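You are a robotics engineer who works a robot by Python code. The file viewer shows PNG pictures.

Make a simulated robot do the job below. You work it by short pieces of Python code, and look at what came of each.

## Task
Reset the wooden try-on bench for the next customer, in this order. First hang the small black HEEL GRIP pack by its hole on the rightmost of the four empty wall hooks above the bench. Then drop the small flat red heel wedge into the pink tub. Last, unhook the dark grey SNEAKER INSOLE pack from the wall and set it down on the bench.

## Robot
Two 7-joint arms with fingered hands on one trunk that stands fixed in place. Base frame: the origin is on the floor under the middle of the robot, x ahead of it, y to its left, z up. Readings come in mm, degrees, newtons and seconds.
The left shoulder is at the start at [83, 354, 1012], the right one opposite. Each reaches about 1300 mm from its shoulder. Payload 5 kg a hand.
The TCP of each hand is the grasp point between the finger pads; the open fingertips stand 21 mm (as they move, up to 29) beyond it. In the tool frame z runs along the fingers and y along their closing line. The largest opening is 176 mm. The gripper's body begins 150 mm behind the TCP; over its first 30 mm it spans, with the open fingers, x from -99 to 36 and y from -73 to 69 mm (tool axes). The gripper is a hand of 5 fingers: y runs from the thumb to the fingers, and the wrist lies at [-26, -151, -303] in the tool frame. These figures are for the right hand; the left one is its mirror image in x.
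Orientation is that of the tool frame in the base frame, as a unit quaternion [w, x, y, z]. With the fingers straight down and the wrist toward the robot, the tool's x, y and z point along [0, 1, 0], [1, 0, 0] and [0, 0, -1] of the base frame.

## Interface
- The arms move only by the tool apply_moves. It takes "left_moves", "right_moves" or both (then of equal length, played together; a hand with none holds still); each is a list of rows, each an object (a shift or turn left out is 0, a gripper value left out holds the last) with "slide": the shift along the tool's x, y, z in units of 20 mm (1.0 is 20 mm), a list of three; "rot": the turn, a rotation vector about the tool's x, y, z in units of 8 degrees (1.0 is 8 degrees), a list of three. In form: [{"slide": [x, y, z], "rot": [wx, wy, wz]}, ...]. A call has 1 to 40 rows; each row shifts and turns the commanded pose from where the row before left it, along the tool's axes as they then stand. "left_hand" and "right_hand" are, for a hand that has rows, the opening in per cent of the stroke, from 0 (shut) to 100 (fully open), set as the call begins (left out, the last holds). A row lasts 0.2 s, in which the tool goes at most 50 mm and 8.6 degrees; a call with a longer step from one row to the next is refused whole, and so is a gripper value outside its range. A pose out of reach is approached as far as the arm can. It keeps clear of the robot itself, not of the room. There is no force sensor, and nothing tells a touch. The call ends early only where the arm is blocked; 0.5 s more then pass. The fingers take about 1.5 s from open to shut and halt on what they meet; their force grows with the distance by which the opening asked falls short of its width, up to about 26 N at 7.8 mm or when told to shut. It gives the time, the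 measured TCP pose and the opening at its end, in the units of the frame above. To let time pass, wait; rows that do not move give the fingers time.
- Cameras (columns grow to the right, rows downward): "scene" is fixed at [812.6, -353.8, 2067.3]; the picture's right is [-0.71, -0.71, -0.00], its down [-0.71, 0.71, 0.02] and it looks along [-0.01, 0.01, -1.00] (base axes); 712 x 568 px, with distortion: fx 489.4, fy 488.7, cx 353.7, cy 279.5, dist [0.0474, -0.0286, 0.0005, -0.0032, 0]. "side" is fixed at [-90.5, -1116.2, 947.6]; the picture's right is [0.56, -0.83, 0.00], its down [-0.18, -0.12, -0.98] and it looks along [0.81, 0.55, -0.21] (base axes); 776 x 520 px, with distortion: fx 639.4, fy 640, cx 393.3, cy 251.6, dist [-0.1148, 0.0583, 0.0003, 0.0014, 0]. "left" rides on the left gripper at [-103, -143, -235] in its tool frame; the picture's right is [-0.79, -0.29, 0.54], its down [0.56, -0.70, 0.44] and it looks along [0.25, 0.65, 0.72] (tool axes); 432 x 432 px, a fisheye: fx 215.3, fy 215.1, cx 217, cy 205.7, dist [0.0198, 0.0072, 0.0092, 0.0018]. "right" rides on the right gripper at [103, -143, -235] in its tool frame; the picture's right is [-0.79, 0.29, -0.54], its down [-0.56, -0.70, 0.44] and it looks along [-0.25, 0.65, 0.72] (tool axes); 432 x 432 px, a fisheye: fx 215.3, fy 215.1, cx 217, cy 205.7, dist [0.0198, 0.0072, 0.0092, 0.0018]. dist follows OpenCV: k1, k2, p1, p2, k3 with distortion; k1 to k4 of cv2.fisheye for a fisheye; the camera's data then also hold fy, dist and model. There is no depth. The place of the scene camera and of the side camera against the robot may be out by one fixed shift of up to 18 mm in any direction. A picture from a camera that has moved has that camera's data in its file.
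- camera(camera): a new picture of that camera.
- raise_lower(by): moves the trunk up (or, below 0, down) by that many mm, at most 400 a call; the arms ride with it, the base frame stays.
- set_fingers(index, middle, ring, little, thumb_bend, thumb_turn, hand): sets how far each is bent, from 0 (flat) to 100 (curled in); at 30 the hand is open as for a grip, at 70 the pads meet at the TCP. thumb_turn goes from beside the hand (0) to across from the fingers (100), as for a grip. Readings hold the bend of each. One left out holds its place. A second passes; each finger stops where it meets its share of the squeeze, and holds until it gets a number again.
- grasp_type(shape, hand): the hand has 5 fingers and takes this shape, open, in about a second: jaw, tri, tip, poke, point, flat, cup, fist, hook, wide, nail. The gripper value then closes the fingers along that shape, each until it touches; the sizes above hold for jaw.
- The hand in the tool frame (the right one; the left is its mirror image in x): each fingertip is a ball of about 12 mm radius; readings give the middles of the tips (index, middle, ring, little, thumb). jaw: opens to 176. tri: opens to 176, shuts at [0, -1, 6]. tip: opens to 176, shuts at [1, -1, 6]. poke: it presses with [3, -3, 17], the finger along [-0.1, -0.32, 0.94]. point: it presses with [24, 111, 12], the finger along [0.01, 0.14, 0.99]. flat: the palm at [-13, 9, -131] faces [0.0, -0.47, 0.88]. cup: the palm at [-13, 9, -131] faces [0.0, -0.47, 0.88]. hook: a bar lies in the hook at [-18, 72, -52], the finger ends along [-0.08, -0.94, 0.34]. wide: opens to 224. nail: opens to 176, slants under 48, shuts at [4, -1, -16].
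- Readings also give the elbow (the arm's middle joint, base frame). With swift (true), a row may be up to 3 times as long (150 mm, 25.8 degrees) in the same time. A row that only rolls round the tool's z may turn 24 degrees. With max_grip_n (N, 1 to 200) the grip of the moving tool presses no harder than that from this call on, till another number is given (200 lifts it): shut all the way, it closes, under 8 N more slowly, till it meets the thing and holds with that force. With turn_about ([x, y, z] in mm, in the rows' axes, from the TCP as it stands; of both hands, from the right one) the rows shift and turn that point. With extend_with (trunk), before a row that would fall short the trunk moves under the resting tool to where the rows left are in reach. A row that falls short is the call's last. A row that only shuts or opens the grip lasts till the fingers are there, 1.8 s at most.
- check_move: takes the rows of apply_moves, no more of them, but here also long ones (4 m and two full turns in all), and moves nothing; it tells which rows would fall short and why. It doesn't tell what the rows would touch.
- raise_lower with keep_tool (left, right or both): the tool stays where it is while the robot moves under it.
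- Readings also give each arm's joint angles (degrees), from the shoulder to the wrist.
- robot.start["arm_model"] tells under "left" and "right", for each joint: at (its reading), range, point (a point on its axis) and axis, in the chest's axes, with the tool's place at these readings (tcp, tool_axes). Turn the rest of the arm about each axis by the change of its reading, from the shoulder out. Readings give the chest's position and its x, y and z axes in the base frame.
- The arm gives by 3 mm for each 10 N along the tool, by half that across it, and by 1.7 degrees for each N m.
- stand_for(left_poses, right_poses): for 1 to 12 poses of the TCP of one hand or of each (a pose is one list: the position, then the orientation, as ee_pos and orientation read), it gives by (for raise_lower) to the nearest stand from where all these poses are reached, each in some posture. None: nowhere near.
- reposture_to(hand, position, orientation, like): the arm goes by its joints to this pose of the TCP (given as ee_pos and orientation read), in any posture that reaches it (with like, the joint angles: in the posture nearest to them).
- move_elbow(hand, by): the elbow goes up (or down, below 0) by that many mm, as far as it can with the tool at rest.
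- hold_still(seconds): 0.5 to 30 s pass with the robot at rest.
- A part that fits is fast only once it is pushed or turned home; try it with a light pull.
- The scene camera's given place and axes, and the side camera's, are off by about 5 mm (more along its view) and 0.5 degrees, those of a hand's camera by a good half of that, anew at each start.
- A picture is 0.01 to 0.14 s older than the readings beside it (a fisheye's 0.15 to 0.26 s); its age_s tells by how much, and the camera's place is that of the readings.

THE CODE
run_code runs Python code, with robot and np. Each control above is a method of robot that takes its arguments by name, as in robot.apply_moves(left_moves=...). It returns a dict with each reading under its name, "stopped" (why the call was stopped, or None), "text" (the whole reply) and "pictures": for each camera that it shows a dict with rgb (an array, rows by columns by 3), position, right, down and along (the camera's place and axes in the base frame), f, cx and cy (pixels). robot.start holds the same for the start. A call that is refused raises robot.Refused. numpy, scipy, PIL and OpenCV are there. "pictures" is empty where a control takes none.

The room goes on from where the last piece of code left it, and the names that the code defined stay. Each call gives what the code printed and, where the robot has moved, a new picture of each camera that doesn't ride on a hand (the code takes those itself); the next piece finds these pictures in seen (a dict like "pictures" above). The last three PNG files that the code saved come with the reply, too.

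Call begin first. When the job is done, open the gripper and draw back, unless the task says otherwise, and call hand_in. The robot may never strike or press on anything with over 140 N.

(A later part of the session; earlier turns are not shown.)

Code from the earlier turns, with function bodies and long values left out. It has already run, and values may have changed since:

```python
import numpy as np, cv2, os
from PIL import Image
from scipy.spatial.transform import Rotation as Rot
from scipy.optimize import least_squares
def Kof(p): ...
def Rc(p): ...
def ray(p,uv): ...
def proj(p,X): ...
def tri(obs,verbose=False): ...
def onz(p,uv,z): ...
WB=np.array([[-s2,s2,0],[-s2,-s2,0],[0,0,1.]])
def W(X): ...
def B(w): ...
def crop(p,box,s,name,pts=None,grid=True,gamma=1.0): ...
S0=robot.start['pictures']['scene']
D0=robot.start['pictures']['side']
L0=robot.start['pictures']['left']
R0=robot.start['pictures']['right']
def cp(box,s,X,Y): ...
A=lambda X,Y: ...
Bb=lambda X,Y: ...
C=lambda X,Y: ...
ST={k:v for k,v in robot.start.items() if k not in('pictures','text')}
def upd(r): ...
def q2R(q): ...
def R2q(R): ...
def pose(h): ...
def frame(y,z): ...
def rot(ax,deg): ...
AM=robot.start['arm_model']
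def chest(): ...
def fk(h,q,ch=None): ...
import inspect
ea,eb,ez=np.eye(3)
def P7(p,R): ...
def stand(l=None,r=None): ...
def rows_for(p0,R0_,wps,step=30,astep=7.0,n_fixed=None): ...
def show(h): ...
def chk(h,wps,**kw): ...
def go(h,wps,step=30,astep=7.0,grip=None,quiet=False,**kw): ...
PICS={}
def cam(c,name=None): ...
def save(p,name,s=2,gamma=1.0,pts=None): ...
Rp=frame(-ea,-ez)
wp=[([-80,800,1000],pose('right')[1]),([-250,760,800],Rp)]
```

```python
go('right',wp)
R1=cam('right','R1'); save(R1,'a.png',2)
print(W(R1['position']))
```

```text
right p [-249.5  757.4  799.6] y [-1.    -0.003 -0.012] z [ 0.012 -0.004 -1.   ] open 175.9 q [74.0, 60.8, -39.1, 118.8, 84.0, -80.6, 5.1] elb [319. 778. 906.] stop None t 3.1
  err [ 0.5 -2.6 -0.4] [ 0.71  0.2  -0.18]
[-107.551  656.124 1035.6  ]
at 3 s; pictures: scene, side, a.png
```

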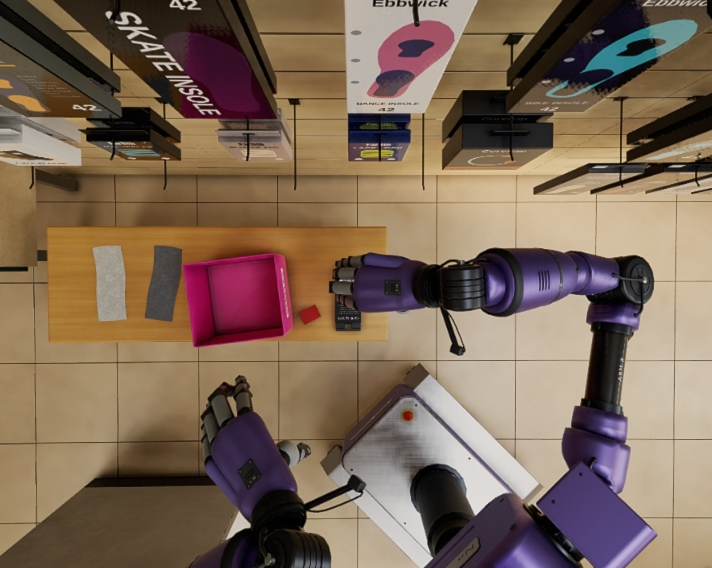

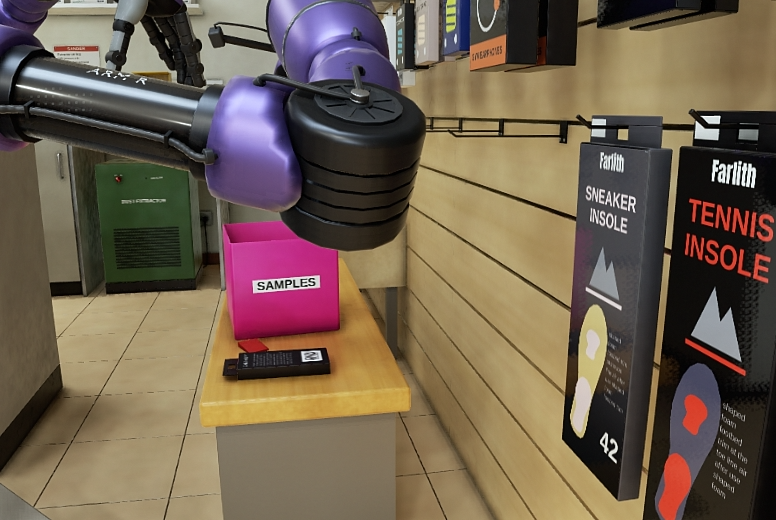

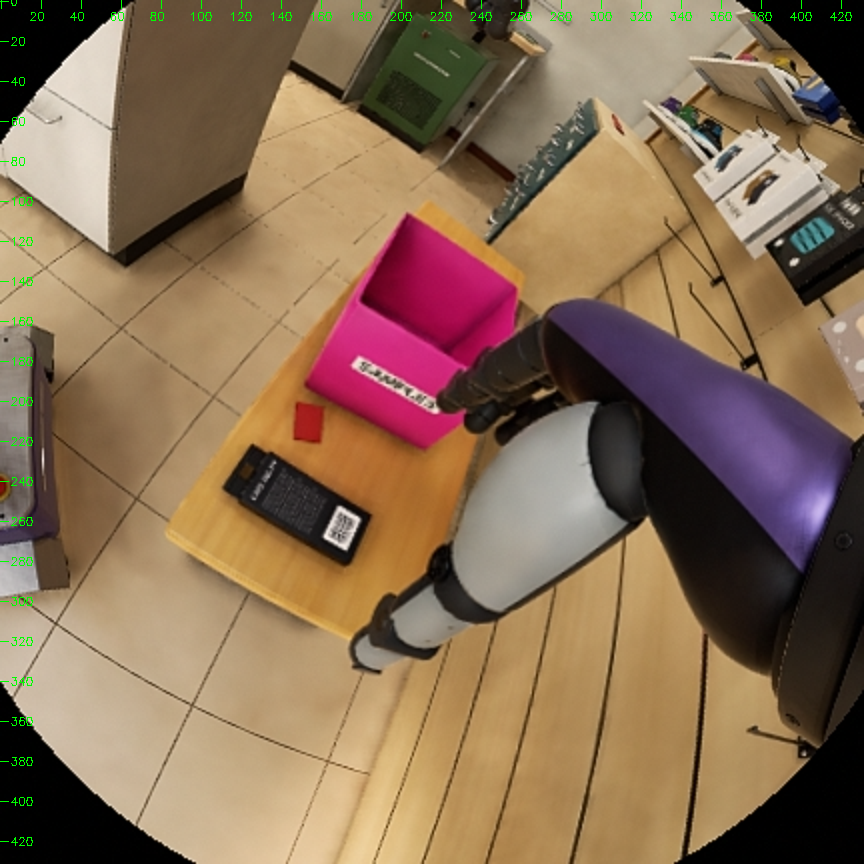

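```python
def snap(c,name):
    upd(robot.hold_still(seconds=0.5)); return cam(c,name)
go('right',([-330,790,570],Rp))
R2=snap('right','R2'); crop(R2,(60,100,300,340),5,'a.png',gamma=0.7)
go('right',([-200,900,560],frame(-ea-0.2*eb,-ez)))
R3=snap('right','R3'); crop(R3,(60,100,300,340),5,'b.png',gamma=0.7)
crop(R1,(60,100,300,340),5,'c.png',gamma=0.7)
```

```text
right p [-332.4  790.9  570.6] y [-1.     0.005  0.012] z [-0.012  0.002 -1.   ] open 175.9 q [60.1, 52.5, -47.2, 107.1, 68.0, -63.4, -2.6] elb [283. 753. 802.] stop None t 5.5
  err [-2.4  0.9  0.6] [-0.66 -0.1   0.28]
right p [-200.5  901.   562.4] y [-0.98  -0.198  0.002] z [-0.003  0.001 -1.   ] open 176.0 q [56.1, 63.3, -41.8, 96.7, 91.8, -63.3, -37.1] elb [368. 745. 843.] stop None t 8.4
  err [-0.5  1.   2.4] [-0.14 -0.08 -0.08]
at 9 s; pictures: scene, side, a.png, b.png, c.png
```

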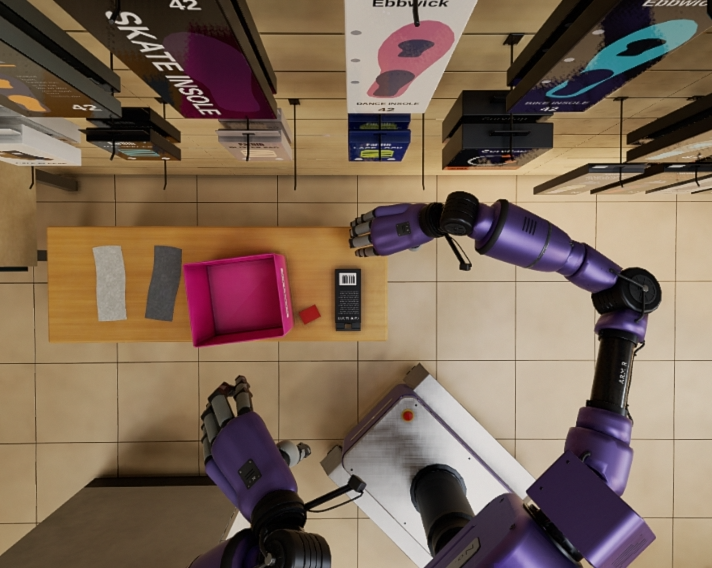

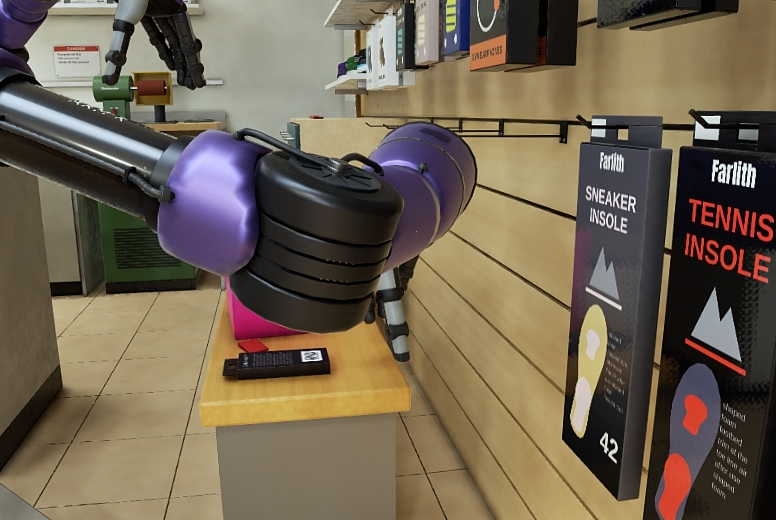

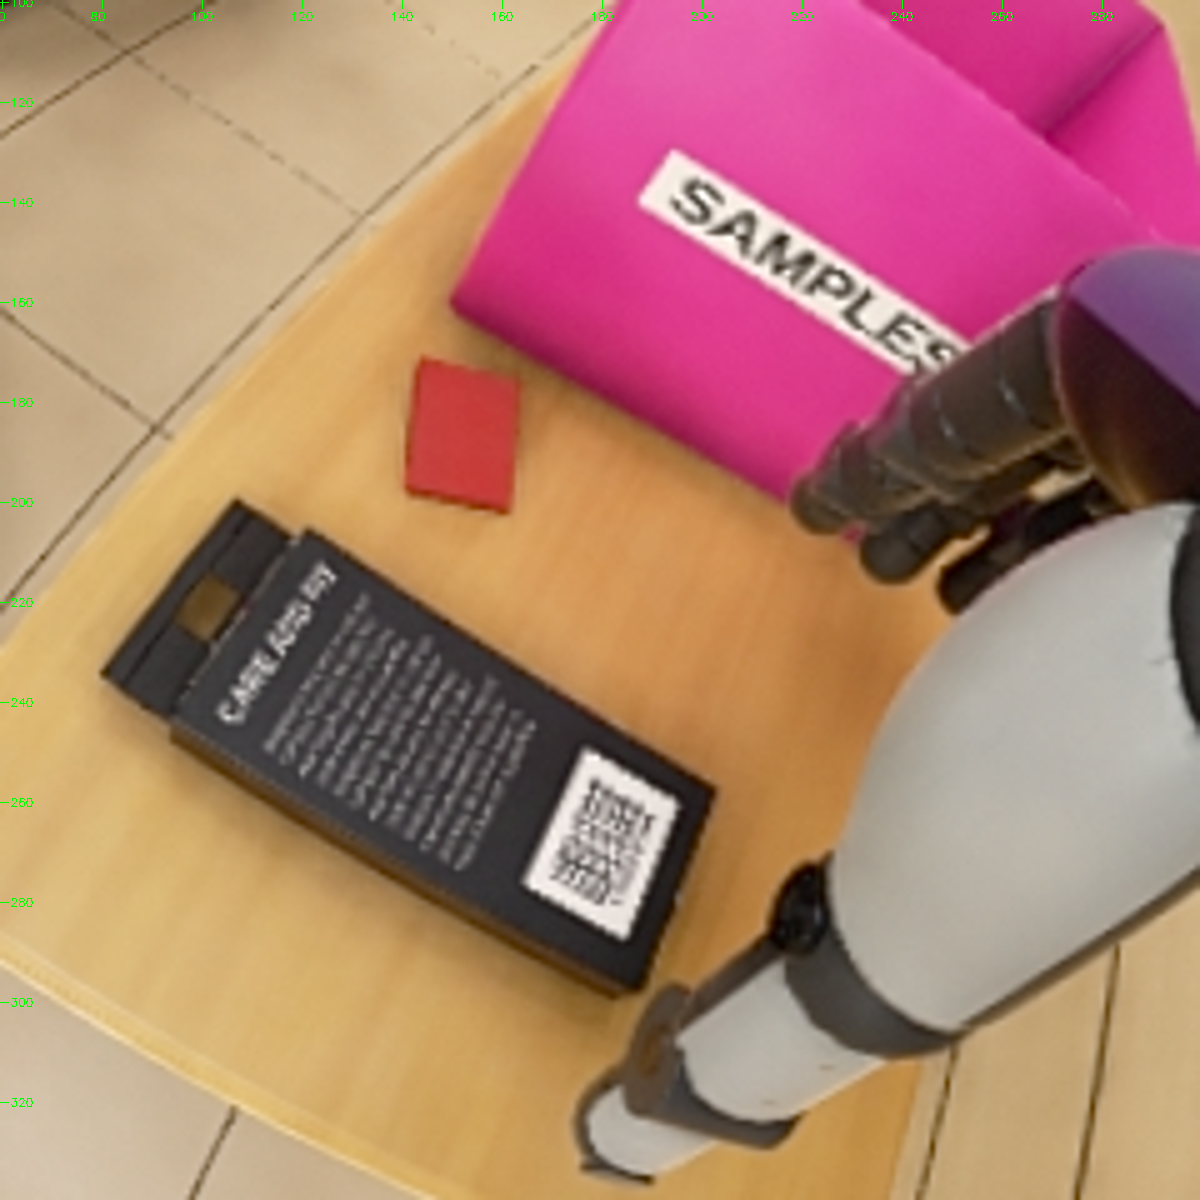

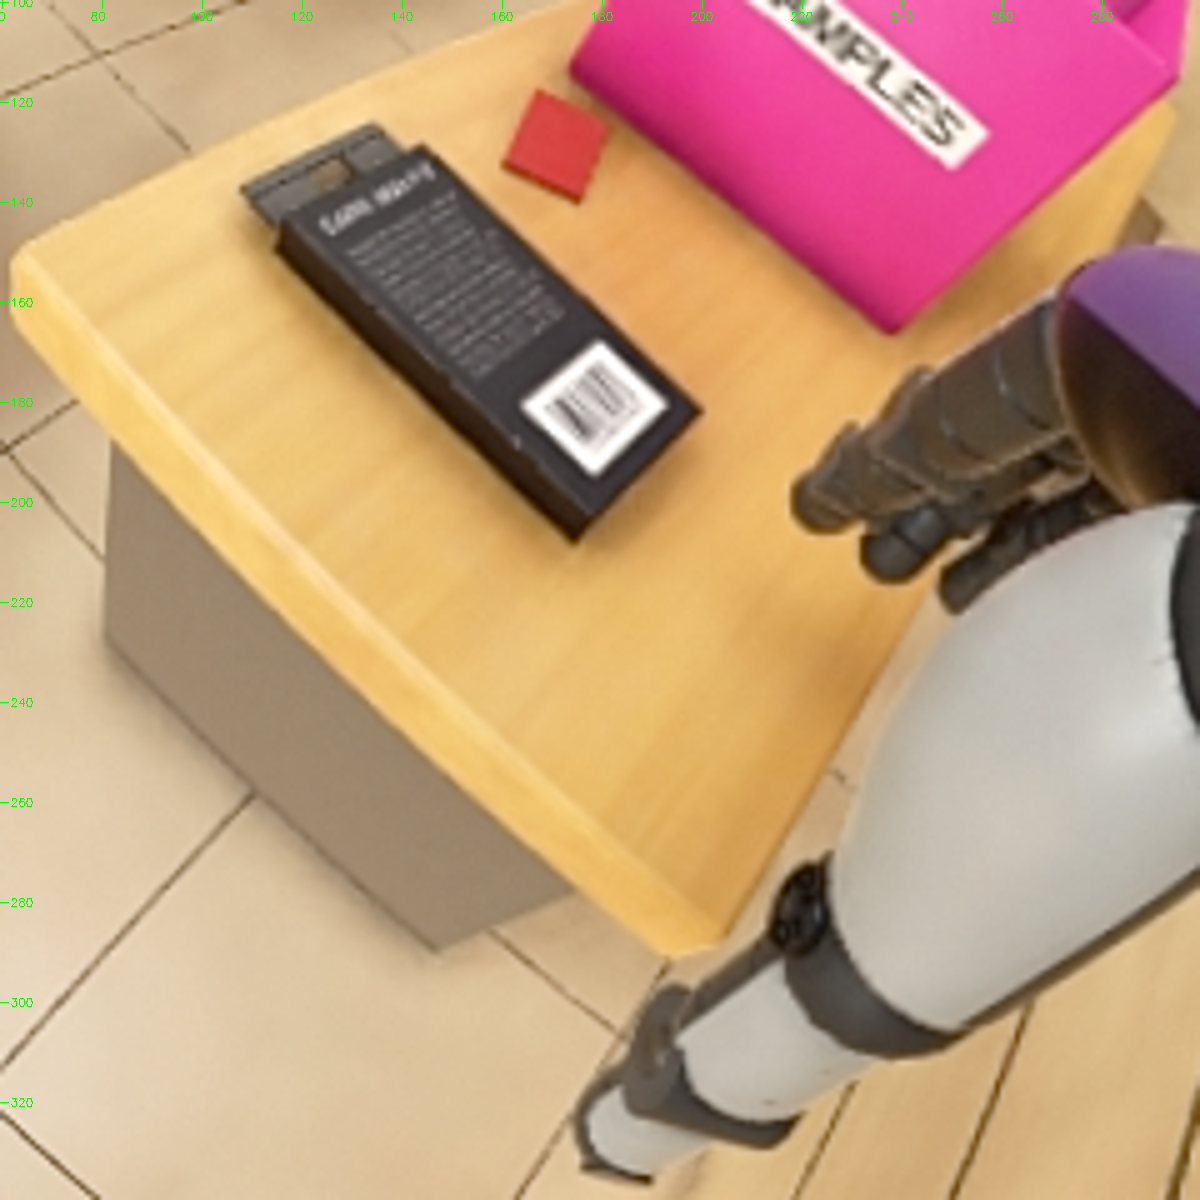

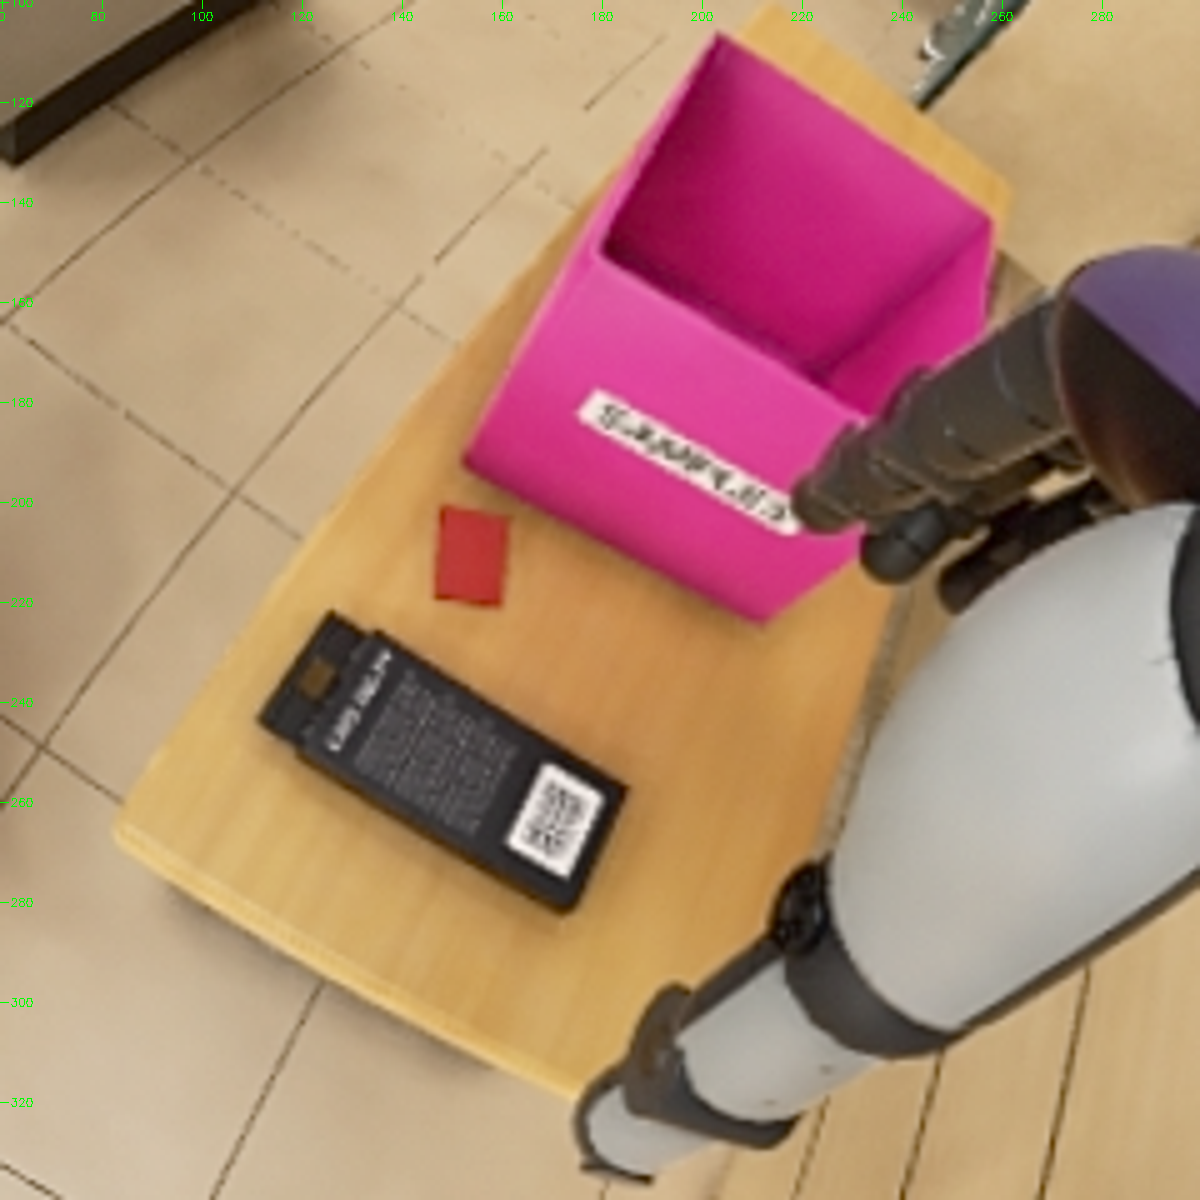

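```python
PICS.update(S0=S0,D0=D0,R0=R0,L0=L0)
for n in('R0','L0'):PICS[n]['st']={k:v for k,v in robot.start.items() if k not in('pictures','text')}
E=lambda X,Y:cp((60,100),5,X,Y); F=lambda X,Y:cp((20,60),5,X,Y); H=lambda X,Y:cp((0,0),2,X,Y)
OBS=dict(
pk_fl=dict(S0=A(496,261),D0=Bb(680,189),R2=E(716,790),R3=E(704,410),R1=E(629,788),R0=F(378,763)),
pk_nl=dict(S0=A(497,745),D0=Bb(246,215),R2=E(305,528),R3=E(421,144),R1=E(377,629),R0=F(162,788)),
pk_fr=dict(S0=A(728,261),D0=Bb(697,265),R2=E(641,985)),
pk_nr=dict(S0=A(728,745),D0=Bb(238,295),R3=E(279,222)),
pk_frb=dict(D0=Bb(702,319),R3=E(576,545),R2=E(620,997)),
pk_nrb=dict(D0=Bb(239,350),R3=E(276,252),R2=E(170,738)),
tab_l=dict(S0=A(502,818),D0=Bb(176,246),R2=E(238,499),R3=E(372,124),R1=E(332,610),R0=F(125,801)),
tab_r=dict(S0=A(727,818),D0=Bb(164,328),R2=E(101,674),R3=E(239,188),R1=E(257,718),R0=F(135,902)),
lab_nl=dict(S0=A(531,409),D0=Bb(553,206),R2=E(586,746),R3=E(601,341),R1=E(546,762),R0=F(317,782)),
lab_fl=dict(S0=A(531,294),D0=Bb(654,200),R2=E(680,799),R3=E(669,404),R1=E(605,793),R0=F(366,778)),
lab_fr=dict(S0=A(690,295),D0=Bb(665,254),R2=E(629,940),R3=E(596,477),R1=E(569,878),R0=F(379,846)),
lab_nr=dict(S0=A(690,409),D0=Bb(558,261),R2=E(523,881),R3=E(521,404),R1=E(506,843),R0=F(326,855)),
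w_a=dict(S0=A(316,579),D0=Bb(394,194),R2=E(511,512),R3=E(582,200),R1=E(502,605),R0=F(224,711)),
w_b=dict(S0=A(168,652),D0=Bb(340,146),R2=E(521,377),R3=E(610,127),R1=E(510,515),R0=F(188,650)),
w_c=dict(S0=A(224,763),D0=Bb(241,160),R2=E(421,357),R3=E(539,89),R1=E(442,505),R0=F(145,678)),
w_d=dict(S0=A(369,688),R2=E(406,490),R3=E(502,163),R1=E(434,597),R0=F(183,739)),
hook4=dict(S0=(423.3,189.3),D0=C(194,201),R0=F(961,748),R1=H(748,729)),
hook3=dict(S0=H(590,379),R0=F(783,280)),
hook2=dict(S0=H(329,379),R0=F(683,16),R1=H(690,284)),
sn_tip=dict(S0=cp((380,80),4,970,428),D0=C(710,144),R0=cp((190,320),7,707,477)),
tub_nr=dict(S0=H(566,670),D0=(229.5,243),R0=F(113,465),R1=E(600,254)),
tub_fr=dict(S0=H(548,507),D0=(337.5,237),R0=F(437,424),R3=E(1180,75)),
tub_fl=dict(S0=H(367,528),D0=(315,219.5),R0=F(381,203),R1=E(994,221),R2=E(1163,24)),
tub_nl=dict(S0=H(388,694),D0=(223,224),R0=F(97,215),R1=E(717,32)),
tub_nrb=dict(D0=Bb(226,150),R0=F(135,641),R1=E(463,461),R2=E(449,301),R3=E(569,70)),
tub_frb=dict(D0=Bb(749,97),R0=F(402,591),R1=E(765,625),R3=E(892,335)),
)
def camkey(n): return {'S':'scene','D':'side','R':'right','L':'left'}[n[0]]
CAL={c:np.zeros(6) for c in('scene','side','right','left')}
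def adj(p,x,hand):
    # x: shift (camera axes for hand cams, base for fixed), rotvec in camera axes (deg)
    R=Rc(p);q=dict(p)
    q['position']=p['position']+(R@x[:3] if hand else x[:3])
    R2=R@Rot.from_rotvec(np.radians(x[3:])).as_matrix()
    q['right'],q['down'],q['along']=R2.T
    return q
def cal(p,c): return adj(p,CAL[c],c in('left','right'))
def CP(n): return cal(PICS[n],camkey(n))
KNOWN=[]  # (pic name, uv, base point, sigma px)
def bundle(verbose=True):
    global PTS
    names=list(OBS);cs=list(CAL)
    X0=np.array([tri([(CP(n),uv) for n,uv in OBS[k].items()]) for k in names])
    x0=np.r_[np.concatenate([CAL[c] for c in cs]),np.zeros(3),X0.ravel()]
    used=sorted({n for k in names for n in OBS[k]}|{k[0] for k in KNOWN})
    idx={n:[i for i,k in enumerate(names) if n in OBS[k]] for n in used}
    uvs={n:np.array([OBS[names[i]][n] for i in idx[n]]) for n in used}
    def res(x):
        c={k:x[6*i:6*i+6] for i,k in enumerate(cs)};sh=x[24:27];X=x[27:].reshape(-1,3);out=[]
        for n in used:
            p=adj(PICS[n],c[camkey(n)],n[0] in'LR')
            if idx[n]: out.append(((proj(p,X[idx[n]]).reshape(-1,2)-uvs[n])/0.5).ravel())
            for k in KNOWN:
                if k[0]==n: out.append((proj(p,k[2])-k[1])/k[3])
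        for k in('scene','side'): out+= [(c[k][:3]-sh)/5,c[k][3:]/0.4]
        for k in('left','right'): out+= [c[k][:3]/2.0,c[k][3:]/0.25]
        out.append(sh/9)
        return np.concatenate(out)
    s=least_squares(res,x0,loss='soft_l1',x_scale='jac')
    for i,k in enumerate(cs):CAL[k]=s.x[6*i:6*i+6]
    PTS={k:W(X) for k,X in zip(names,s.x[27:].reshape(-1,3))}
    print(CAL,s.x[24:27],'cost',s.cost,len(s.fun))
    if verbose:
        for k in names:
            print(k,PTS[k].round(1),{n:np.round(proj(CP(n),B(PTS[k]))-uv,1).tolist() for n,uv in OBS[k].items()})
    for k in KNOWN: print(k[0],proj(CP(k[0]),k[2])-k[1])
bundle()
def tips(h):
    p,R=pose(h);return p+np.array(ST[h+'_fingertips'])@R.T
PICS['D3']=seen['side'];PICS['S3']=seen['scene']
allt=B(np.r_[tips('left'),tips('right')])
crop(seen['side'],(350,280,430,380),8,'a.png',pts=proj(CP('D3'),allt))
crop(seen['side'],(90,20,220,110),8,'b.png',pts=proj(CP('D3'),allt))
crop(seen['scene'],(190,360,330,480),7,'c.png',pts=proj(CP('S3'),allt))
```

```text
{'scene': array([ -4.243, -11.487,  -3.344,  -0.6  ,   0.135,   0.441]), 'side': array([ -5.41 ,  -0.525, -11.919,  -0.006,   0.017,   0.345]), 'right': array([ 1.12 , -4.039,  3.211, -0.31 , -0.052,  0.452]), 'left': array([-0.,  0.,  0., -0., -0.,  0.])} [-4.22  -4.186 -5.941] cost 44.59498960771218 269
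pk_fl [-374.1  820.4  470.1] {'S0': [0.4, 0.3], 'D0': [-0.0, 0.2], 'R2': [0.3, -0.3], 'R3': [-0.1, 0.0], 'R1': [-0.0, 0.1], 'R0': [0.3, -0.1]}
pk_nl [-375.   646.1  471.3] {'S0': [0.4, -0.1], 'D0': [-0.0, 0.2], 'R2': [0.4, -0.0], 'R3': [0.3, -0.1], 'R1': [-0.3, -0.1], 'R0': [-0.3, 0.2]}
pk_fr [-293.1  819.5  469.7] {'S0': [-0.5, 0.4], 'D0': [-0.0, 0.0], 'R2': [0.1, 0.3]}
pk_nr [-290.1  646.2  471.5] {'S0': [0.8, -0.3], 'D0': [-0.1, 0.4], 'R3': [0.4, -0.5]}
pk_frb [-292.1  820.8  448.1] {'D0': [0.1, -0.2], 'R3': [0.2, 0.2], 'R2': [-0.5, -0.1]}
pk_nrb [-293.3  645.5  448.7] {'D0': [0.2, 0.0], 'R3': [-0.2, -0.0], 'R2': [0.0, -0.1]}
tab_l [-374.8  618.2  460.2] {'S0': [0.1, -0.1], 'D0': [0.2, 0.2], 'R2': [-0.3, 0.0], 'R3': [0.4, -0.3], 'R1': [-0.3, -0.1], 'R0': [0.3, -0.2]}
tab_r [-294.9  617.   459.7] {'S0': [-0.5, 0.0], 'D0': [-0.5, -0.3], 'R2': [0.1, -0.0], 'R3': [0.1, 0.3], 'R1': [-0.3, 0.4], 'R0': [0.3, 0.1]}
lab_nl [-361.8  768.3  471.1] {'S0': [0.4, -0.2], 'D0': [0.1, 0.3], 'R2': [0.1, -0.2], 'R3': [-0.0, -0.3], 'R1': [0.1, -0.3], 'R0': [0.1, 0.5]}
lab_fl [-362.6  808.3  470.5] {'S0': [0.1, 0.3], 'D0': [-0.3, 0.2], 'R2': [0.2, -0.1], 'R3': [0.2, -0.0], 'R1': [-0.0, 0.3], 'R0': [0.2, -0.1]}
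lab_fr [-305.7  808.6  470.7] {'S0': [-0.1, 0.0], 'D0': [0.1, -0.3], 'R2': [-0.2, -0.2], 'R3': [0.0, 0.2], 'R1': [-0.3, 0.1], 'R0': [0.2, -0.0]}
lab_nr [-306.3  767.4  470.8] {'S0': [-0.2, -0.0], 'D0': [0.1, -0.3], 'R2': [-0.2, 0.1], 'R3': [-0.2, 0.2], 'R1': [-0.2, -0.2], 'R0': [0.4, -0.4]}
w_a [-443.1  704.4  451. ] {'S0': [-0.0, 0.2], 'D0': [-0.0, 0.0], 'R2': [-0.2, -0.3], 'R3': [0.2, 0.1], 'R1': [-0.0, 0.5], 'R0': [0.6, -0.0]}
w_b [-499.5  678.6  454.7] {'S0': [-0.8, 0.2], 'D0': [-1.3, -0.2], 'R2': [-0.1, 0.9], 'R3': [0.5, -0.2], 'R1': [-0.2, 0.5], 'R0': [0.6, -0.0]}
w_c [-476.7  639.3  458.4] {'S0': [-0.1, -0.2], 'D0': [-0.1, 0.1], 'R2': [0.1, 0.0], 'R3': [-0.3, -0.4], 'R1': [0.2, 0.2], 'R0': [-0.0, -0.2]}
w_d [-423.7  665.4  450.9] {'S0': [0.1, -0.2], 'R2': [-0.2, 0.0], 'R3': [0.3, 0.1], 'R1': [0.0, -0.0], 'R0': [-0.2, -0.1]}
hook4 [-148.3 1008.8  908.4] {'S0': [0.1, -0.2], 'D0': [-0.3, 0.6], 'R0': [0.0, 1.6], 'R1': [1.2, -0.3]}
hook3 [-449.9 1010.5  912.2] {'S0': [0.0, -0.1], 'R0': [-0.1, -0.0]}
hook2 [-750.6 1012.1  912.5] {'S0': [0.2, -0.4], 'R0': [-0.2, -0.3], 'R1': [-0.3, -0.1]}
sn_tip [ 300.4 1005.9  933.8] {'S0': [0.0, 0.0], 'D0': [0.1, -0.1], 'R0': [-0.2, -0.0]}
tub_nr [-518.1  634.8  667.3] {'S0': [-0.1, -0.0], 'D0': [0.9, -0.1], 'R0': [-0.3, -0.0], 'R1': [-0.5, -0.1]}
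tub_fr [-541.6  867.8  667.7] {'S0': [-0.3, 0.0], 'D0': [-0.3, -0.9], 'R0': [0.7, 0.6], 'R3': [-0.3, 0.3]}
tub_fl [-796.9  838.9  665.7] {'S0': [-0.1, 0.3], 'D0': [0.6, -0.2], 'R0': [0.0, 0.1], 'R1': [-0.7, 0.3], 'R2': [0.1, -0.2]}
tub_nl [-769.9  603.3  667.5] {'S0': [-0.0, -0.0], 'D0': [0.0, -0.0], 'R0': [-0.3, -0.1], 'R1': [0.1, 0.2]}
tub_nrb [-519.8  631.6  448.4] {'D0': [0.5, -0.0], 'R0': [-0.0, -0.7], 'R1': [-0.5, -0.1], 'R2': [-0.0, 0.2], 'R3': [-0.2, -0.2]}
tub_frb [-543.4  867.2  449.3] {'D0': [-0.1, -0.0], 'R0': [0.0, -0.1], 'R1': [-0.7, 0.0], 'R3': [0.4, 0.1]}
at 9 s; pictures: a.png, b.png, c.png
```

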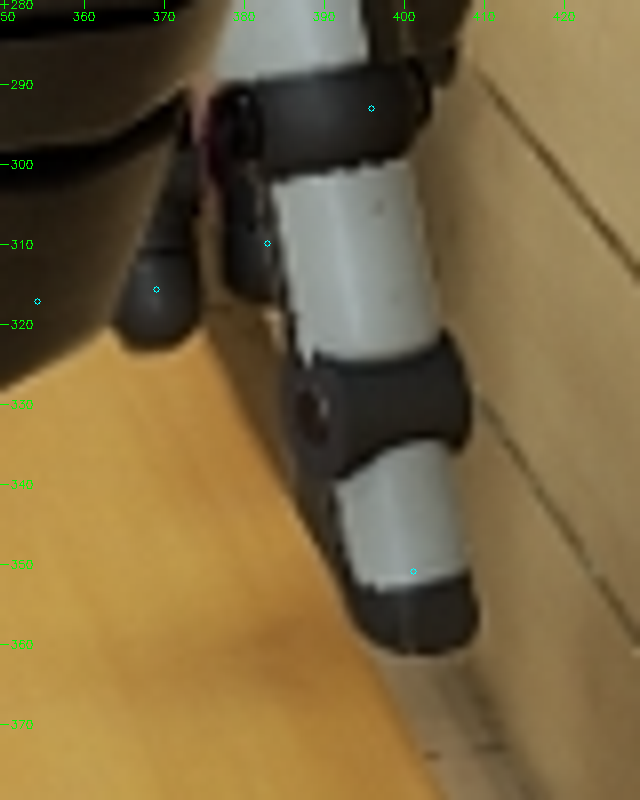

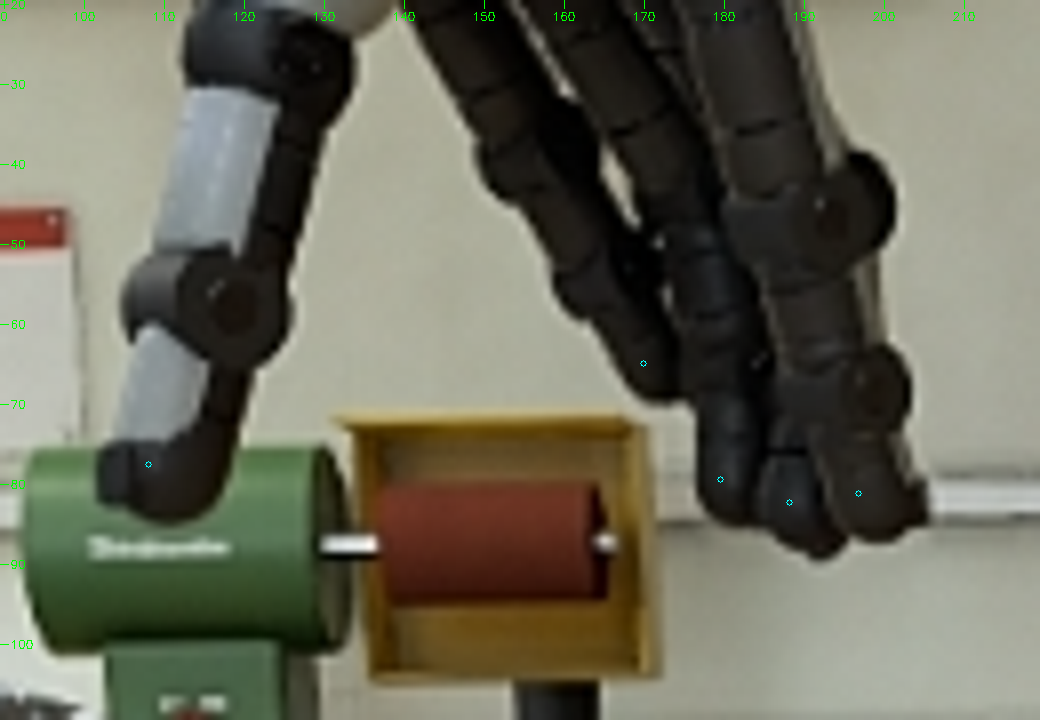

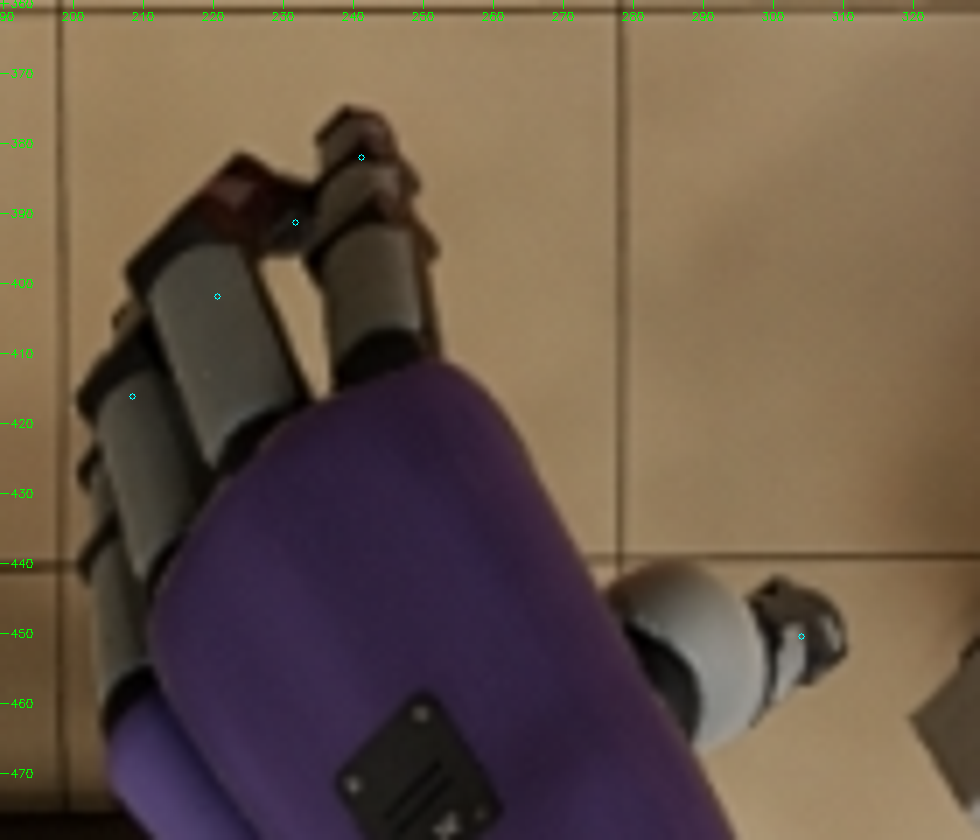

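```python
tl,tr=B(tips('left')),B(tips('right'))
KNOWN+= [('D3',np.array([400.8,353]),tr[4],0.8),('D3',np.array([369.3,317.3]),tr[1],0.8),('D3',np.array([110.5,78]),tl[4],0.8),('D3',np.array([198.5,81.3]),tl[0],0.8),('D3',np.array([190,83.5]),tl[1],0.8)]
bundle(False)
print({k:v.round(1).tolist() for k,v in PTS.items()})
def grip(h,pct,n=1,**kw):
    r=upd(robot.apply_moves(**{h+'_moves':[{'slide':[0,0,0]}]*n,h+'_hand':pct},**kw));
    print(h,ST[h+'_shape'],'open',ST[h+'_opening'],ST[h+'_fingertips'],ST[h+'_bend'],r['stopped']);return r
ims=[]
for sh in('jaw','tri','tip','nail'):
    upd(robot.grasp_type(shape=sh,hand='left'))
    for pct in(100,65,48,30):
        grip('left',pct,3)
        if pct==48: ims.append(cam('side')['rgb'][0:130,70:240])
Image.fromarray(np.vstack([np.hstack(ims[:2]),np.hstack(ims[2:])])).resize((170*8,130*8),Image.BICUBIC).save('a.png')
```

```text
{'scene': array([ -7.295, -10.179,  -2.092,  -0.507,   0.102,   0.401]), 'side': array([-7.943, -0.11 , -9.296,  0.042,  0.048,  0.072]), 'right': array([ 1.79 , -5.009,  1.25 , -0.296, -0.044,  0.38 ]), 'left': array([ 0.,  0.,  0.,  0., -0., -0.])} [-6.767 -3.686 -4.537] cost 46.900611546489756 279
D3 [ 0.592 -0.425]
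D3 [ 0.134 -0.172]
D3 [-0.518  0.125]
D3 [-0.072  0.778]
D3 [-0.18  -0.296]
{'pk_fl': [-373.6, 820.0, 472.5], 'pk_nl': [-374.7, 645.6, 473.1], 'pk_fr': [-292.7, 819.1, 472.2], 'pk_nr': [-289.6, 645.7, 473.2], 'pk_frb': [-291.7, 820.5, 450.6], 'pk_nrb': [-292.9, 645.1, 450.4], 'tab_l': [-374.5, 617.7, 461.8], 'tab_r': [-294.6, 616.6, 461.2], 'lab_nl': [-361.4, 767.9, 473.4], 'lab_fl': [-362.2, 807.9, 472.9], 'lab_fr': [-305.3, 808.2, 473.1], 'lab_nr': [-305.9, 767.0, 473.0], 'w_a': [-442.7, 703.9, 453.1], 'w_b': [-499.1, 678.1, 456.6], 'w_c': [-476.4, 638.8, 460.2], 'w_d': [-423.3, 665.0, 453.0], 'hook4': [-148.1, 1006.9, 912.3], 'hook3': [-449.3, 1009.0, 914.9], 'hook2': [-749.9, 1010.6, 915.0], 'sn_tip': [299.3, 1004.7, 937.8], 'tub_nr': [-517.6, 634.0, 669.3], 'tub_fr': [-541.1, 866.7, 670.2], 'tub_fl': [-796.0, 837.7, 668.3], 'tub_nl': [-769.2, 602.1, 669.4], 'tub_nrb': [-519.7, 631.0, 450.0], 'tub_frb': [-542.7, 866.7, 452.1]}
left jaw open 175.7 [[-10.2, 99.8, 6.2], [18.8, 100.3, 7.4], [48.8, 101.3, -0.1], [75.1, 98.3, -31.9], [0.2, -100.9, 4.0]] [30.0, 30.0, 30.0, 30.0, 30.0, 97.0] None
left jaw open 114.8 [[-9.4, 69.3, 7.2], [19.0, 69.6, 6.5], [47.7, 71.4, -0.2], [74.1, 73.6, -20.5], [0.6, -71.2, 5.6]] [44.0, 44.0, 44.0, 44.0, 44.0, 99.0] None
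left jaw open 84.5 [[-10.5, 52.9, 7.4], [19.2, 55.2, 7.1], [47.6, 54.4, -0.2], [73.4, 59.6, -20.4], [0.2, -56.4, 4.6]] [51.0, 51.0, 51.0, 51.0, 50.0, 100.0] None
left jaw open 50.6 [[-10.2, 38.5, 7.3], [18.4, 38.9, 6.5], [47.8, 40.4, -0.1], [74.6, 42.9, -21.4], [-0.3, -40.2, 4.7]] [58.0, 58.0, 58.0, 58.0, 58.0, 100.0] None
left tri open 175.7 [[-14.7, 100.0, 6.2], [15.6, 100.6, 7.3], [43.1, -12.7, -96.9], [63.4, -15.1, -106.6], [0.3, -100.6, 3.8]] [30.0, 30.0, 95.0, 96.0, 30.0, 97.0] None
left tri open 116.0 [[-14.9, 69.1, 6.9], [14.6, 69.6, 6.6], [43.5, -11.8, -97.1], [63.2, -14.1, -107.8], [0.4, -71.0, 5.6]] [44.0, 44.0, 95.0, 96.0, 43.0, 99.0] None
left tri open 83.6 [[-15.6, 55.1, 6.9], [15.4, 55.0, 7.0], [43.5, -11.8, -97.1], [64.4, -13.8, -107.4], [0.1, -54.9, 5.6]] [51.0, 51.0, 95.0, 96.0, 52.0, 100.0] None
left tri open 50.7 [[-15.0, 39.2, 7.6], [15.2, 37.7, 6.5], [43.8, -11.7, -96.9], [63.2, -14.5, -107.8], [-0.3, -40.8, 5.2]] [58.0, 58.0, 95.0, 96.0, 59.0, 100.0] None
left tip open 175.8 [[0.3, 99.0, 4.4], [14.3, -5.8, -81.8], [43.8, -11.7, -96.9], [63.2, -14.5, -107.8], [-0.2, -101.1, 4.0]] [30.0, 93.0, 95.0, 96.0, 31.0, 97.0] None
left tip open 115.8 [[-0.4, 70.2, 6.3], [15.2, -6.7, -82.3], [42.6, -12.2, -97.0], [64.1, -13.5, -107.6], [-0.3, -70.9, 4.7]] [43.0, 93.0, 95.0, 96.0, 44.0, 99.0] None
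left tip open 73.9 [[0.1, 53.2, 7.4], [15.1, -7.1, -82.9], [42.6, -12.2, -97.0], [64.1, -13.5, -107.6], [-0.3, -56.7, 5.1]] [50.0, 93.0, 95.0, 96.0, 55.0, 100.0] None
left tip open 54.6 [[-0.7, 38.8, 7.0], [14.9, -6.0, -82.8], [43.1, -12.6, -97.5], [64.1, -13.5, -107.6], [-0.1, -40.3, 4.3]] [57.0, 93.0, 95.0, 96.0, 58.0, 100.0] None
left nail open 170.8 [[0.0, 100.3, 4.1], [15.0, -6.3, -82.3], [43.1, -12.6, -97.5], [64.1, -13.5, -107.6], [-0.3, -102.2, 3.9]] [30.0, 93.0, 95.0, 96.0, 31.0, 97.0] None
left nail open 110.2 [[0.2, 68.7, 6.9], [15.5, -7.0, -82.7], [44.9, -12.0, -96.0], [63.2, -14.2, -108.1], [-0.2, -70.8, 5.6]] [44.0, 93.0, 95.0, 96.0, 46.0, 99.0] None
left nail open 83.7 [[0.2, 54.6, 7.3], [15.2, -6.9, -83.0], [43.1, -10.9, -97.7], [64.4, -13.8, -108.3], [-0.2, -56.2, 4.3]] [50.0, 93.0, 95.0, 96.0, 52.0, 100.0] None
left nail open 52.2 [[-2.1, 37.5, -11.3], [15.7, -7.0, -83.4], [44.0, -11.6, -97.2], [64.4, -13.8, -108.3], [-2.1, -41.2, -12.6]] [65.0, 93.0, 95.0, 96.0, 45.0, 100.0] None
at 36 s; pictures: scene, side, a.png
```

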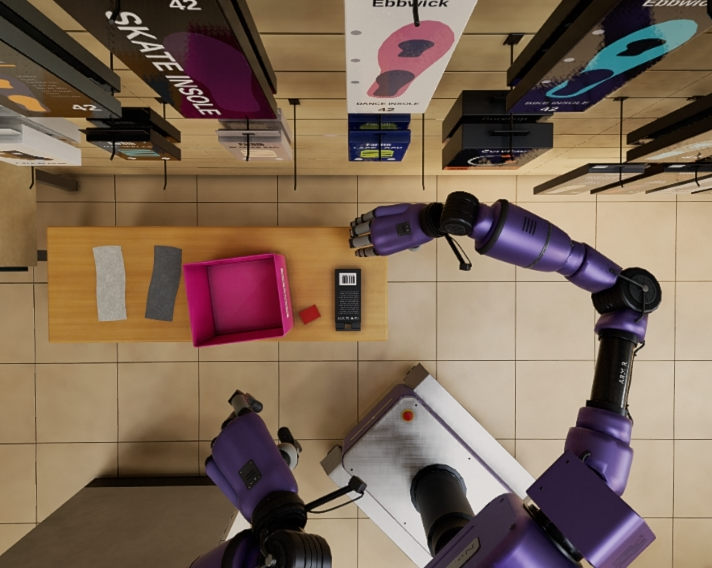

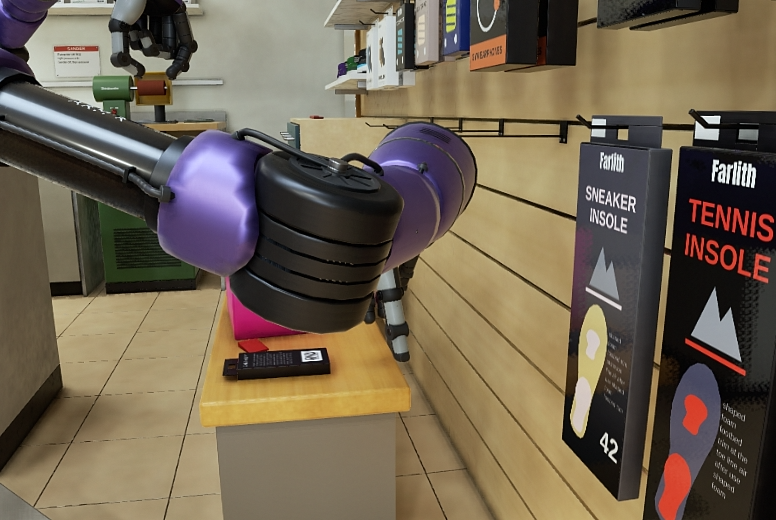

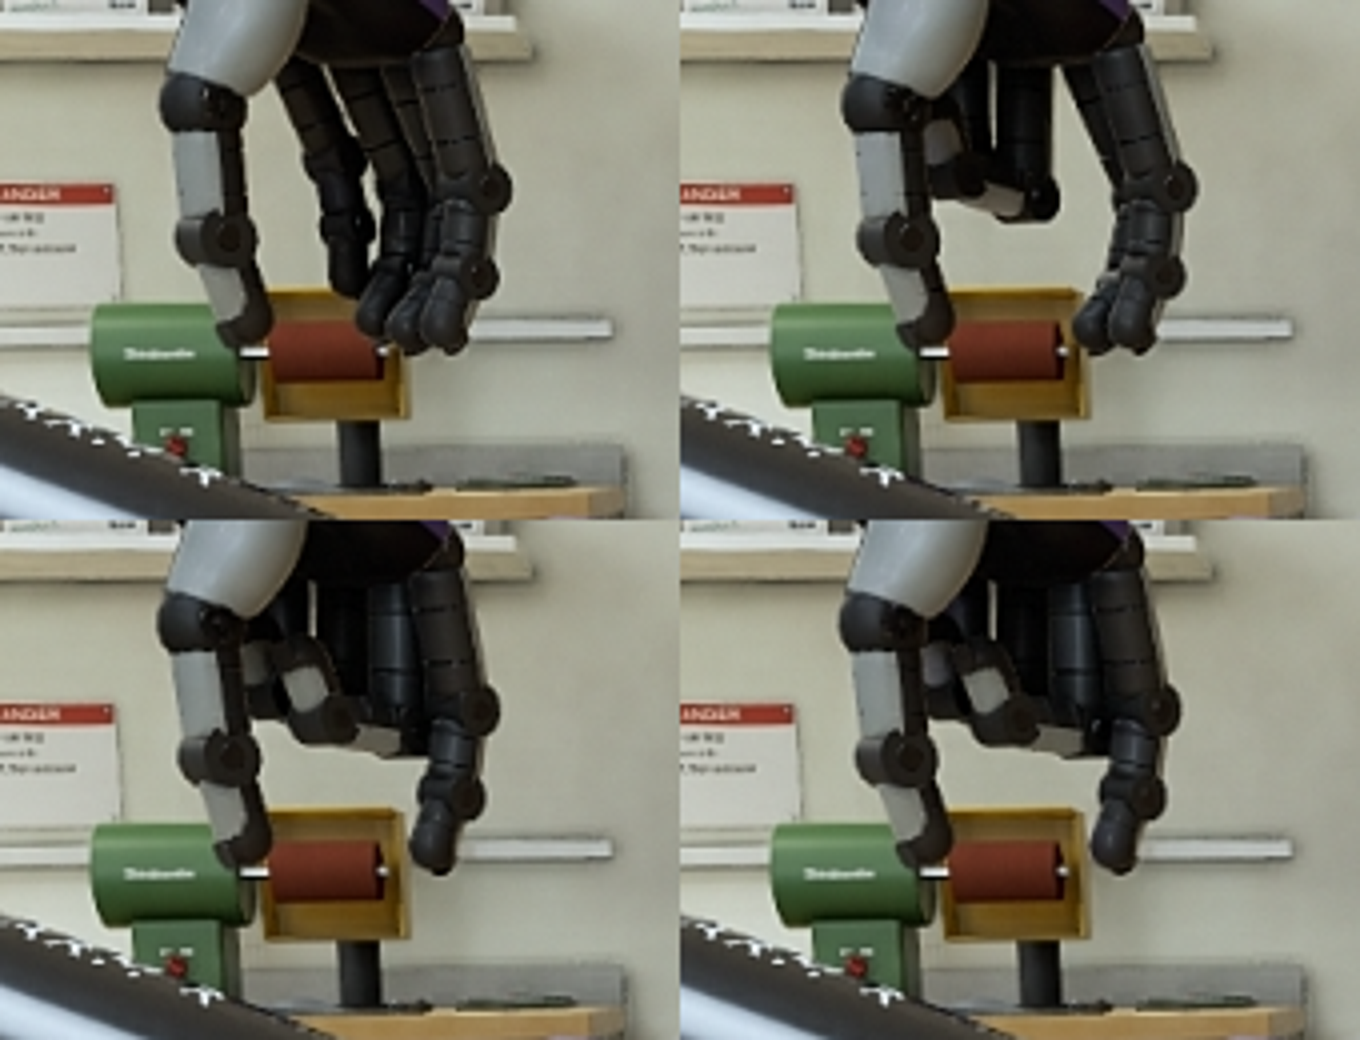

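```python
upd(robot.grasp_type(shape='tri',hand='left'));grip('left',70)
go('right',[([-150,820,620],None),([-20,780,900],Rp)])
r=upd(robot.raise_lower(by=-120));print(r['text'])
show('left');show('right')
RL=frame(ea,-ez)
chk('left',[([-400,560,860],frame(eb,-ez)),([-333,640,760],RL),([-333,682,600],RL),([-333,682,471],RL)])
```

```text
left tri open 121.6 [[-15.5, 73.0, 7.0], [15.4, 74.2, 7.6], [43.4, -12.4, -96.8], [64.4, -13.8, -108.3], [0.3, -75.2, 4.4]] [42.0, 42.0, 95.0, 96.0, 43.0, 99.0] None
right p [-17.9 778.3 898.6] y [-1.    -0.001 -0.002] z [ 0.002 -0.006 -1.   ] open 176.0 q [65.4, 98.9, -28.8, 122.9, 117.2, -69.0, -16.3] elb [ 563.  639. 1072.] stop None t 42.4
  err [ 2.1 -1.7 -1.4] [ 0.13  0.32 -0.08]
clock: 44.4
left_ee_pos: [702.3, -5.8, 897.9]
left_orientation: [0.001, 0.706, 0.708, 0.003]
left_opening: 123.9
left_shape: tri
left_bend: [42.0, 42.0, 95.0, 96.0, 42.0, 99.0]
left_fingertips: [[-15.0, 73.7, 6.7], [15.4, 74.2, 7.6], [43.4, -12.4, -96.8], [64.4, -13.8, -108.3], [0.3, -75.2, 4.4]]
left_joint angles: [126.7, 12.9, -63.2, 108.5, 71.3, -116.3, 85.4]
left_elbow: [596.5, 435.2, 1014.9]
right_ee_pos: [562.6, -537.2, 782.2]
right_orientation: [0.001, 0.383, 0.924, -0.002]
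right_opening: 176.0
right_shape: jaw
right_bend: [30.0, 30.0, 30.0, 30.0, 30.0, 97.0]
right_fingertips: [[10.9, 99.9, 6.0], [-19.3, 100.6, 6.6], [-48.7, 101.1, -0.5], [-74.7, 98.0, -32.3], [0.1, -101.8, 3.9]]
right_joint angles: [70.8, 108.3, -27.8, 126.1, 124.2, -63.2, -20.5]
right_elbow: [38.1, -836.1, 1004.5]
trunk travel left (down, up): [-55.0, 746.0]
chest position: [114.4, -0.4, 893.6]
chest axes: [[0.9104, 0.0, -0.4136], [0.0, 1.0, 0.0001], [0.4136, -0.0001, 0.9104]]
left p [-492.5  500.7  897.9] y [-0.709  0.705  0.006] z [-0.006  0.002 -1.   ] open 123.9 q [126.7, 12.9, -63.2, 108.5, 71.3, -116.3, 85.4] elb [-730.  114. 1015.] stop None t 44.4
right p [-18.  777.7 782.2] y [-1.     0.    -0.003] z [ 0.003  0.003 -1.   ] open 176.0 q [70.8, 108.3, -27.8, 126.1, 124.2, -63.2, -20.5] elb [ 564.  618. 1004.] stop None t 44.4
31 every row is in reach
left fingertips at the last pose, as now bent (base frame): [[653.0, -290.0, 462.0], [674.0, -311.0, 462.0], [756.0, -270.0, 565.0], [772.0, -283.0, 576.0], [769.0, -195.0, 463.0]]
at 44 s; pictures: scene, side
```

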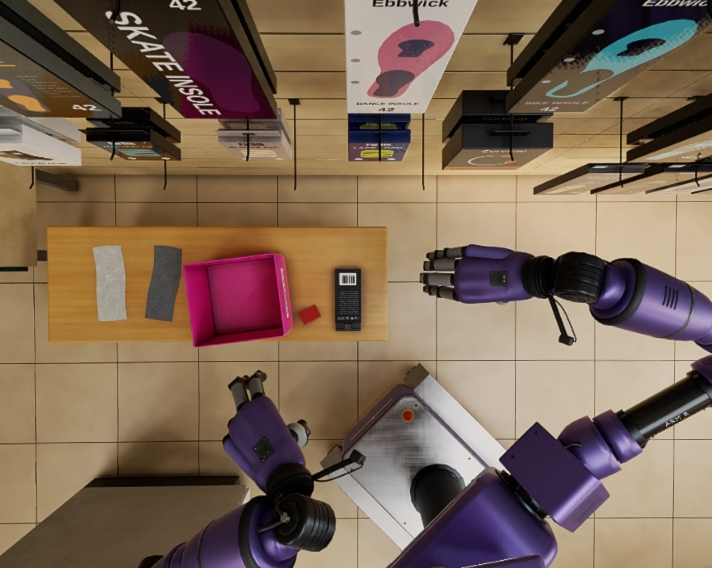

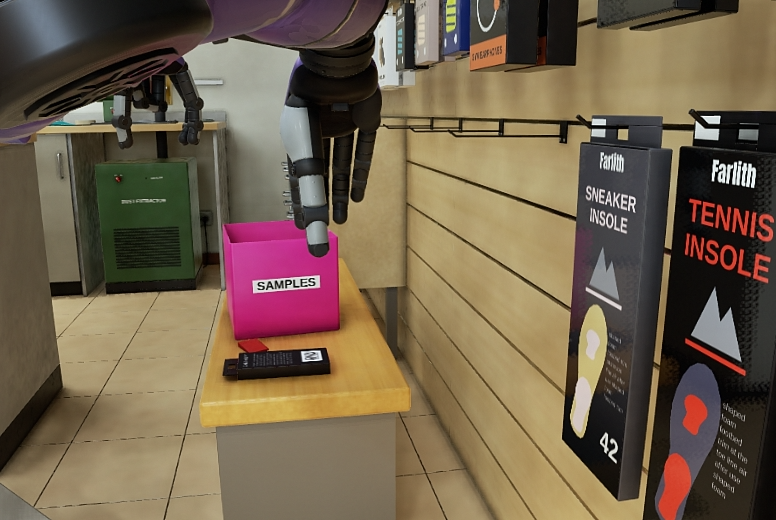

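```python
go('left',[([-400,560,860],frame(eb,-ez))])
L1=snap('left','L1'); crop(L1,(180,100,420,340),5,'a.png',gamma=0.7)
go('left',[([-333,640,760],RL),([-333,682,600],RL)])
L2=snap('left','L2'); crop(L2,(140,100,380,340),5,'b.png',gamma=0.7)
print(fk('left',ST['left_joint angles'])[2])
R4=cam('right','R4');save(R4,'c.png')
```

```text
left p [-400.4  561.2  858.4] y [0.004 1.    0.003] z [-0.001  0.003 -1.   ] open 123.9 q [122.9, 13.0, -65.4, 106.4, 77.6, -88.5, 47.7] elb [-732.  122.  984.] stop None t 46.5
  err [-0.4  1.2 -1.6] [-0.15  0.06  0.23]
left p [-332.3  680.4  598.6] y [1.    0.001 0.008] z [ 0.008 -0.008 -1.   ] open 123.9 q [113.4, -8.5, -86.6, 56.9, 122.8, -80.2, -71.9] elb [-599.  256.  889.] stop None t 51.2
  err [ 0.7 -1.6 -1.4] [-0.43 -0.44 -0.08]
[[-273.104 -107.178  892.005]
 [-333.703 -167.777  892.022]
 [-423.456  -47.827  891.9  ]
 [-603.333  253.884  893.793]
 [-585.798  404.735  899.988]
 [-475.436  697.567  915.506]
 [-442.515  697.9    871.348]]
at 52 s; pictures: scene, side, a.png, b.png, c.png
```

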